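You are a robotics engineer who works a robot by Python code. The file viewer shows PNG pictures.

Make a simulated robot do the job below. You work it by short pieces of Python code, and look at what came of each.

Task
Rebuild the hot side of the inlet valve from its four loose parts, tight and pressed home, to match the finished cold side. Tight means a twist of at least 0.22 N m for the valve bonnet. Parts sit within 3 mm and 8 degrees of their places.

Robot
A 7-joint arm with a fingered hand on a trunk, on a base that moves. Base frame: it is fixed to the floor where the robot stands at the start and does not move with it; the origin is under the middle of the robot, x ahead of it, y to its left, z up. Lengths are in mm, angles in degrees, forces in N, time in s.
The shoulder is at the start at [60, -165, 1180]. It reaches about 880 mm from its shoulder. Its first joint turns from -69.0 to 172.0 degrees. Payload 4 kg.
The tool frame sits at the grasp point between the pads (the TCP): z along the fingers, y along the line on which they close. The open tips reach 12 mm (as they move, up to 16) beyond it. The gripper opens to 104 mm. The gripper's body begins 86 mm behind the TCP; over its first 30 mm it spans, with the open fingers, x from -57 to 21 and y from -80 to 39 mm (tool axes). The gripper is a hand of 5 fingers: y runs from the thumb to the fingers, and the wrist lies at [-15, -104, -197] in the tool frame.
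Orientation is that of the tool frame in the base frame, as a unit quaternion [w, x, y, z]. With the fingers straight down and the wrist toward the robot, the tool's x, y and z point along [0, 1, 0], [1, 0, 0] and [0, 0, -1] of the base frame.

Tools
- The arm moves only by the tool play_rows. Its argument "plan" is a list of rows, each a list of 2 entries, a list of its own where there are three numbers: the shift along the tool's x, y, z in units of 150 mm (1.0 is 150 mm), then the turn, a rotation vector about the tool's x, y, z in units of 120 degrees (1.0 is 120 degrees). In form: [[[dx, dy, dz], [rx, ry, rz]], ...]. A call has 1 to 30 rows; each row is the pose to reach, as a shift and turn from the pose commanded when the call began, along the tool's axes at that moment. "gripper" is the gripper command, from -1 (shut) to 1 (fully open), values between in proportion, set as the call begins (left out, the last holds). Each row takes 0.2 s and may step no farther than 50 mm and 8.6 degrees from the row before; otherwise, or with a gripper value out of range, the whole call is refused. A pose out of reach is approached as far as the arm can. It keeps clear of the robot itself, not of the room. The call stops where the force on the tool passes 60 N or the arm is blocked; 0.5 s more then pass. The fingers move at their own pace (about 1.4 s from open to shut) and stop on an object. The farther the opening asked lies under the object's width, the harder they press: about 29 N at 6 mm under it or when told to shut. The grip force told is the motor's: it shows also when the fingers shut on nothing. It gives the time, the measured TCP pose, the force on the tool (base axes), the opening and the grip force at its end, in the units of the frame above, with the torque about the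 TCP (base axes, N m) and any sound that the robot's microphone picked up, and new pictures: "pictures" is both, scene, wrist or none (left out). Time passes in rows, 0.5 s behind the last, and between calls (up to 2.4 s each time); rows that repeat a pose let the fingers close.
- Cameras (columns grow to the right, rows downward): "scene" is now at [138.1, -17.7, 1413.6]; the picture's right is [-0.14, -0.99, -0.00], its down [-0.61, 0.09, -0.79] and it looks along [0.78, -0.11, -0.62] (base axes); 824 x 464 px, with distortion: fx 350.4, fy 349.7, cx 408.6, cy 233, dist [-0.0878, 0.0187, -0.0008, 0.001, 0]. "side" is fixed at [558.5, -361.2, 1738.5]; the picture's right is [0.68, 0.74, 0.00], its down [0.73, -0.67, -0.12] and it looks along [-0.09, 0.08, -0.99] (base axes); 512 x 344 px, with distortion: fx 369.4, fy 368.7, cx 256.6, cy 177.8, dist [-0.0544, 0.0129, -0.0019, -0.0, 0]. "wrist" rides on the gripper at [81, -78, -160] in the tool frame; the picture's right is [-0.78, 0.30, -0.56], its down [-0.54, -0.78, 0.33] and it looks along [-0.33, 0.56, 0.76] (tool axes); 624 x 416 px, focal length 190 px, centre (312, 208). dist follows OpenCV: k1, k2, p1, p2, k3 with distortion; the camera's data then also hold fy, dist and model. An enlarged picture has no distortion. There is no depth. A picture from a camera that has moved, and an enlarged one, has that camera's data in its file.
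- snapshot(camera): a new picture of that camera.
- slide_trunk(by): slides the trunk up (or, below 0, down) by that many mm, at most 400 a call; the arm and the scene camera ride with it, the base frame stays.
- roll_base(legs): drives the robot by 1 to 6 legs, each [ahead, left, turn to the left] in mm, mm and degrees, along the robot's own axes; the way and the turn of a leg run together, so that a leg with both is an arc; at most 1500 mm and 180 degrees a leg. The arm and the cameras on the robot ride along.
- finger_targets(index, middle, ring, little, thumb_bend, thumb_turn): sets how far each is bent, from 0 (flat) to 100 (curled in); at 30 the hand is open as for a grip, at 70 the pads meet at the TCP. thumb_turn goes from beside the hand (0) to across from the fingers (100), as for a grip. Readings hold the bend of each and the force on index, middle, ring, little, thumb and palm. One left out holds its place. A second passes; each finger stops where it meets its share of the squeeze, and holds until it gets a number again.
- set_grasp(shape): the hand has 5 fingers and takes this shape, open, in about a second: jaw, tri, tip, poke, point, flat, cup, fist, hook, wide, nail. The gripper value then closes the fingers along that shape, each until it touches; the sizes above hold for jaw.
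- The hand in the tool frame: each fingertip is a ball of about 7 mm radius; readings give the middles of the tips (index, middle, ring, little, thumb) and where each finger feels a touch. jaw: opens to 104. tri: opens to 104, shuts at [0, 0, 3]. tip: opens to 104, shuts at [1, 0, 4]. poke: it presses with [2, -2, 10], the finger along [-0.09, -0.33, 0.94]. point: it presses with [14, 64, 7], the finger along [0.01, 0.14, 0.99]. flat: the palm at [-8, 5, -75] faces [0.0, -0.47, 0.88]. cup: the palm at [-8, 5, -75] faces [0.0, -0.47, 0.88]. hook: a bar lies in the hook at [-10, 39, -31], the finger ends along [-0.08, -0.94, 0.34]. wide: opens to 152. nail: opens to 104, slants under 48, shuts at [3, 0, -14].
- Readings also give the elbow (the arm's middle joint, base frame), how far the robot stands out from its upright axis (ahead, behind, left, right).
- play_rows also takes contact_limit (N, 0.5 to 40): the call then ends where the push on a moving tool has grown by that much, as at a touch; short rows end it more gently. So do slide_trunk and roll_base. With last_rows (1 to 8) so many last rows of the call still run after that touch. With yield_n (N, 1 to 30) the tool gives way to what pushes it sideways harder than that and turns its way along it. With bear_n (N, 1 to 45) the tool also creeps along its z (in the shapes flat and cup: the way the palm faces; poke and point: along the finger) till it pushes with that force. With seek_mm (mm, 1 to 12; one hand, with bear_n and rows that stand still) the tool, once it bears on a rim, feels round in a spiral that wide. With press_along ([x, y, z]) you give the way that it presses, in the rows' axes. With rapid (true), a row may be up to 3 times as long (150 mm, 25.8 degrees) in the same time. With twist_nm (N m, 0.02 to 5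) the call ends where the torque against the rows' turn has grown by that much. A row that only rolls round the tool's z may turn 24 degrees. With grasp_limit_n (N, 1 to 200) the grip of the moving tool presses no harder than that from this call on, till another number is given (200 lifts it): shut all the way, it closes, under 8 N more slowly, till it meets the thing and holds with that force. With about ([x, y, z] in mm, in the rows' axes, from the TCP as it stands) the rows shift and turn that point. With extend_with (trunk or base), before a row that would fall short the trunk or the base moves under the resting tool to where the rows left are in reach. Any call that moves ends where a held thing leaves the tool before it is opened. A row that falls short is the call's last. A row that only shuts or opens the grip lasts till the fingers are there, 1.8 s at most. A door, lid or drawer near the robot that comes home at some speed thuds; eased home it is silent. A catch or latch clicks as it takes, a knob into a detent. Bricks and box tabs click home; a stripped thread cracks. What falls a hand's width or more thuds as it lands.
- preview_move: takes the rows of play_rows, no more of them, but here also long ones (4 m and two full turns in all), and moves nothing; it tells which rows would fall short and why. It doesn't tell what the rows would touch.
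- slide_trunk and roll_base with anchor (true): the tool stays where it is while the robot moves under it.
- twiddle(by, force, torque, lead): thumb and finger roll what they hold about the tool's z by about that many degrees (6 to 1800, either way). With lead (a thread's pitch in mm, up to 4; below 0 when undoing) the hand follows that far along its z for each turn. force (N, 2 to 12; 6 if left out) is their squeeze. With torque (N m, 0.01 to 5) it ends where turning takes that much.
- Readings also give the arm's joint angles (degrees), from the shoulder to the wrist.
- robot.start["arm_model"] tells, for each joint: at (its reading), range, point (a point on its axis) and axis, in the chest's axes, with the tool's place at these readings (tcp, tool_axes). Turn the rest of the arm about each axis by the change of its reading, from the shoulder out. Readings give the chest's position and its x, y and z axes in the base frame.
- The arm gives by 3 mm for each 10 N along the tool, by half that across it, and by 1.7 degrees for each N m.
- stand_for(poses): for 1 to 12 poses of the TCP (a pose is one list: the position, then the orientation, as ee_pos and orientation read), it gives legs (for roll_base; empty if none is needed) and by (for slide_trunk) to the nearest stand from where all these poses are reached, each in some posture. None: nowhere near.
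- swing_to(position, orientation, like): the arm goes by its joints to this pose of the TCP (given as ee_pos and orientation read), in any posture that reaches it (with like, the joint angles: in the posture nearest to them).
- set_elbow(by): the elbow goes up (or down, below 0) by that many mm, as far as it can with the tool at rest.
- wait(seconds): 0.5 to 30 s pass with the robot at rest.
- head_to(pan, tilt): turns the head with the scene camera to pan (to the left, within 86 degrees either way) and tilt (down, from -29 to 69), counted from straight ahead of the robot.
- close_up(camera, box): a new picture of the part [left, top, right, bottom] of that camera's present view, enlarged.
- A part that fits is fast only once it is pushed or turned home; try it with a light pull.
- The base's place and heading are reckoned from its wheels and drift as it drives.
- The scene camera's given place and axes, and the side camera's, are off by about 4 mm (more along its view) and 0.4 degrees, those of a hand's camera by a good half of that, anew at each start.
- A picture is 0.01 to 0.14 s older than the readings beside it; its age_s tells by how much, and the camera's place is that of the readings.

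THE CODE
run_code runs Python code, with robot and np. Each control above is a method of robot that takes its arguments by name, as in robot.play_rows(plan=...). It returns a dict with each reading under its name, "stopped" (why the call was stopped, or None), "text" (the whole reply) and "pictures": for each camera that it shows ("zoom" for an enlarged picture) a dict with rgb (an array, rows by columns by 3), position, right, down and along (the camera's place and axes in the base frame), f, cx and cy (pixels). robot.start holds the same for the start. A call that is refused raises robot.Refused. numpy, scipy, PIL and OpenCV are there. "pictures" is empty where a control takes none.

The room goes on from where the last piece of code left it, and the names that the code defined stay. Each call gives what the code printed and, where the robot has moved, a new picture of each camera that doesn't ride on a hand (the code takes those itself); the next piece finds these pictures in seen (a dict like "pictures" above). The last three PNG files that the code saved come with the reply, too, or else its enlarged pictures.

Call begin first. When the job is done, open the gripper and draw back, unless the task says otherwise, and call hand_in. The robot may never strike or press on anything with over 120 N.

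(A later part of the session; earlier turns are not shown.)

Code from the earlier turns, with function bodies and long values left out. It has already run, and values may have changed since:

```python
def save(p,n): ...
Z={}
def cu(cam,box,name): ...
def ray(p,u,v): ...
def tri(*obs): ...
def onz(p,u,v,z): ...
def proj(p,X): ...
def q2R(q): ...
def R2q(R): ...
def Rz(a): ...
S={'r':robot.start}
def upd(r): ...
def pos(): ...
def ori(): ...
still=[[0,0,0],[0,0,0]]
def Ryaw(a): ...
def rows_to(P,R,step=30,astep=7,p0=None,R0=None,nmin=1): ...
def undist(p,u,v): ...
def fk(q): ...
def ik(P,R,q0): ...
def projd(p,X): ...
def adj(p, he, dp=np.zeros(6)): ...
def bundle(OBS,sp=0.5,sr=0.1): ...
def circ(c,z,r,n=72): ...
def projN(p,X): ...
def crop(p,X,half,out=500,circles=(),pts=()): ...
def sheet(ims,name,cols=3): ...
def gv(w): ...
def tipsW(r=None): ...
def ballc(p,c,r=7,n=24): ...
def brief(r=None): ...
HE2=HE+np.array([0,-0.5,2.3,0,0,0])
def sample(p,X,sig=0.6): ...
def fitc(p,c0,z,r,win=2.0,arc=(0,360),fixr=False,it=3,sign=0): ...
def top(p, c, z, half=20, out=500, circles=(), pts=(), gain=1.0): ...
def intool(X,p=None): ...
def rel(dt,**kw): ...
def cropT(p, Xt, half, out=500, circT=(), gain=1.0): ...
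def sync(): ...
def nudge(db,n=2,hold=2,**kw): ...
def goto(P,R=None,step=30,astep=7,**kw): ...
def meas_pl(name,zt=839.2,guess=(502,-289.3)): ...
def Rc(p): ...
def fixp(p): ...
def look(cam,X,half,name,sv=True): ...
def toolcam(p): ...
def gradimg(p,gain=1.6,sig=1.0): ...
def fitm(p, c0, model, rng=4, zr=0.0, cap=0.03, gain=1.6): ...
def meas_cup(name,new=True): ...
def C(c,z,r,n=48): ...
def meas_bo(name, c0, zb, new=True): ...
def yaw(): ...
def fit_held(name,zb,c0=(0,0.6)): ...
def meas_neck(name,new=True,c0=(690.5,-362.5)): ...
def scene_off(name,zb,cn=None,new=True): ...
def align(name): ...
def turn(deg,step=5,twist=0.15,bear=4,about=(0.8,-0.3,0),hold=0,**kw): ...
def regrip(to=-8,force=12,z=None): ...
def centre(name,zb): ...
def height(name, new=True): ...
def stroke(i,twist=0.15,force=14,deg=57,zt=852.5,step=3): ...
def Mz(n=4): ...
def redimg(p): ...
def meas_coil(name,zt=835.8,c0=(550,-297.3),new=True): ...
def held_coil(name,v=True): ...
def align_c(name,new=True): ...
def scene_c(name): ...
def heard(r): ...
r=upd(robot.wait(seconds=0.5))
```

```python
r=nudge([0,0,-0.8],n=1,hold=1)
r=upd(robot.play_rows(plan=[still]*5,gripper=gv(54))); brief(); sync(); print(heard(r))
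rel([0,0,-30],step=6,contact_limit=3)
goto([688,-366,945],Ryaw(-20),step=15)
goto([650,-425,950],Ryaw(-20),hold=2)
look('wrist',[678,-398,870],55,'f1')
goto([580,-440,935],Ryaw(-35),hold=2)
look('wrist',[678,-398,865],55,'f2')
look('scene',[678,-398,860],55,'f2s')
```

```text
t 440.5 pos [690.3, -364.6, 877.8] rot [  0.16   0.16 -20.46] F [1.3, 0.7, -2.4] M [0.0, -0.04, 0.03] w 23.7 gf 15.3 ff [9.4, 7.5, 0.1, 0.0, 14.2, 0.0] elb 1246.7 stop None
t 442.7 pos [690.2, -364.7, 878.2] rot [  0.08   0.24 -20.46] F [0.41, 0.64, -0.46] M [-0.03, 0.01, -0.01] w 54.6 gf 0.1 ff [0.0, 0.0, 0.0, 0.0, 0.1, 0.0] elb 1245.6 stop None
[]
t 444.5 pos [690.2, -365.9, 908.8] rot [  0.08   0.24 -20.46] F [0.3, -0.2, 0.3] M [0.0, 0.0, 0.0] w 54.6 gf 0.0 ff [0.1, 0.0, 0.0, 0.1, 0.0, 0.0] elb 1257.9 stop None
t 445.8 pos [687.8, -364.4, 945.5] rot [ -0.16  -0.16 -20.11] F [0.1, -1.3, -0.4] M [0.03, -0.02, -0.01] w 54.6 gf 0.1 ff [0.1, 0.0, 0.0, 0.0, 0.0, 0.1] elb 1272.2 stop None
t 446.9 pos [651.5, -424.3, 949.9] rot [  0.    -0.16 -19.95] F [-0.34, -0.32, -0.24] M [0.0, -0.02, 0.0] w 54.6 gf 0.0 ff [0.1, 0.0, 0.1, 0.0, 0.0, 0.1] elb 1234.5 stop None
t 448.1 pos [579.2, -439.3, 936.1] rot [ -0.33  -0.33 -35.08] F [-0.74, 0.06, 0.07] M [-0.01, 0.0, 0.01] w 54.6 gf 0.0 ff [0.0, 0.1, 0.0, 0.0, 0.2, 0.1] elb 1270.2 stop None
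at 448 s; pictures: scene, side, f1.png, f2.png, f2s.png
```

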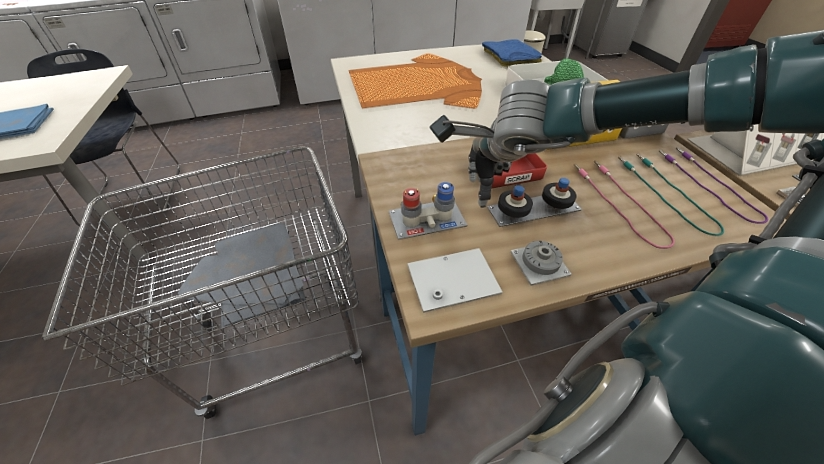

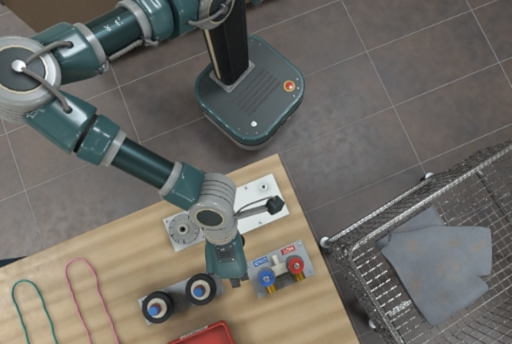

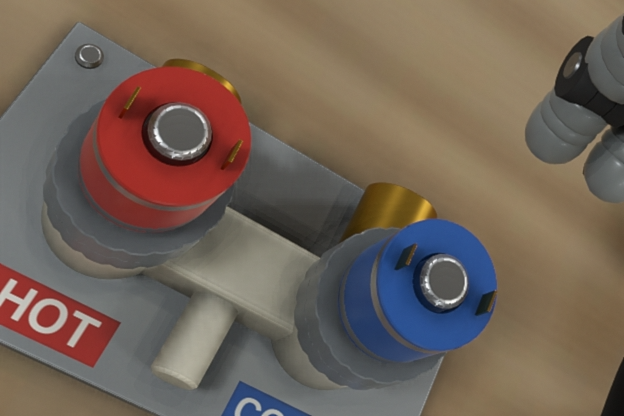

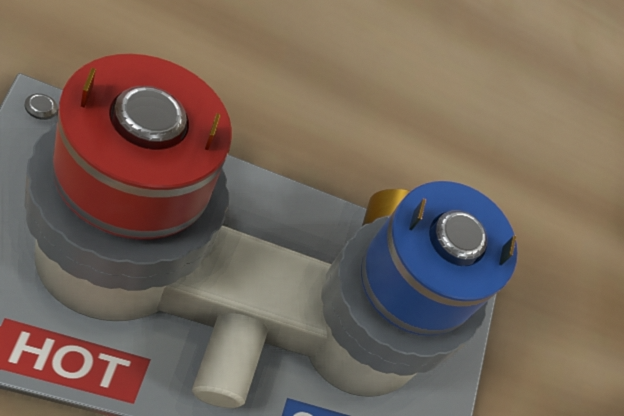

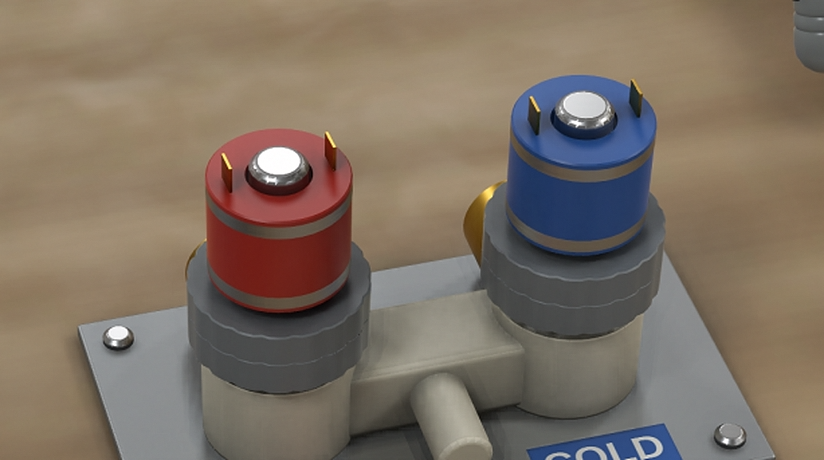

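```python
f1=adj(Z['f1'],HE2); f2=adj(Z['f2'],HE2)
P={n:tri((f1,*a),(f2,*b))[0] for n,a,b in [('hot top',(180,130),(151,108)),('cold top',(445,280),(462,233)),('rL',(131,100),(90,80)),('rR',(234,153),(215,126)),('bL',(412,255),(421,209)),('bR',(491,301),(513,246))]}
for k,v in P.items(): print(k,v)
q=Z['f2s']
for n,a,b in [('red',(226,158),(331,137)),('blue',(534,102),(637,85))]:
    d=onz(q,*a,894.5)-onz(q,*b,894.5); print(n,'scene',np.degrees(np.arctan2(d[1],d[0])))
for n,a,b in [('red',(131,100),(234,153)),('blue',(412,255),(491,301))]:
    d=onz(f1,*a,894.5)-onz(f1,*b,894.5); print(n,'wrist',np.degrees(np.arctan2(d[1],d[0])))
goto([540,-400,1040],Ryaw(-20),gripper=1,hold=3,grasp_limit_n=200)
look('side',[620,-380,850],120,'f3')
```

```text
hot top [ 687.66 -362.85  891.79]
cold top [ 663.53 -431.94  890.27]
rL [ 691.6  -351.51  893.28]
rR [ 684.57 -375.15  892.69]
bL [ 667.34 -420.33  894.32]
bR [ 659.22 -443.95  893.39]
red scene 72.38648189892511
blue scene 69.50190408298967
red wrist 73.00947408987034
blue wrist 69.79005321233916
t 449.8 pos [541.2, -397.7, 1040.5] rot [ -0.08  -0.24 -19.7 ] F [0.0, 0.48, 0.18] M [0.01, 0.0, -0.02] w 103.0 gf 0.2 ff [0.0, 0.0, 0.0, 0.0, 0.0, 0.1] elb 1324.4 stop None
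at 450 s; pictures: scene, side, f3.png
```

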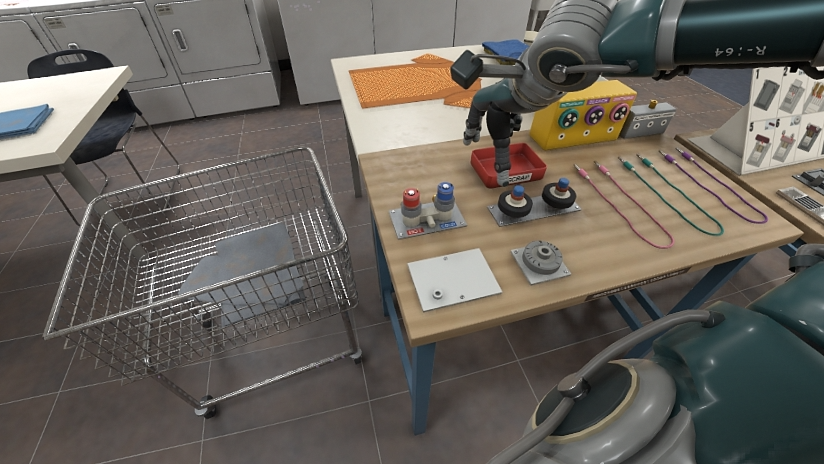

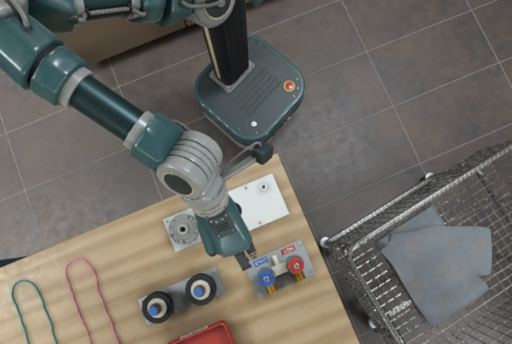

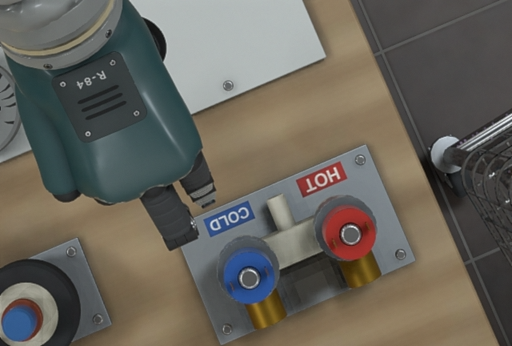

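Request:
hand_in()

```text
Handed in.
```

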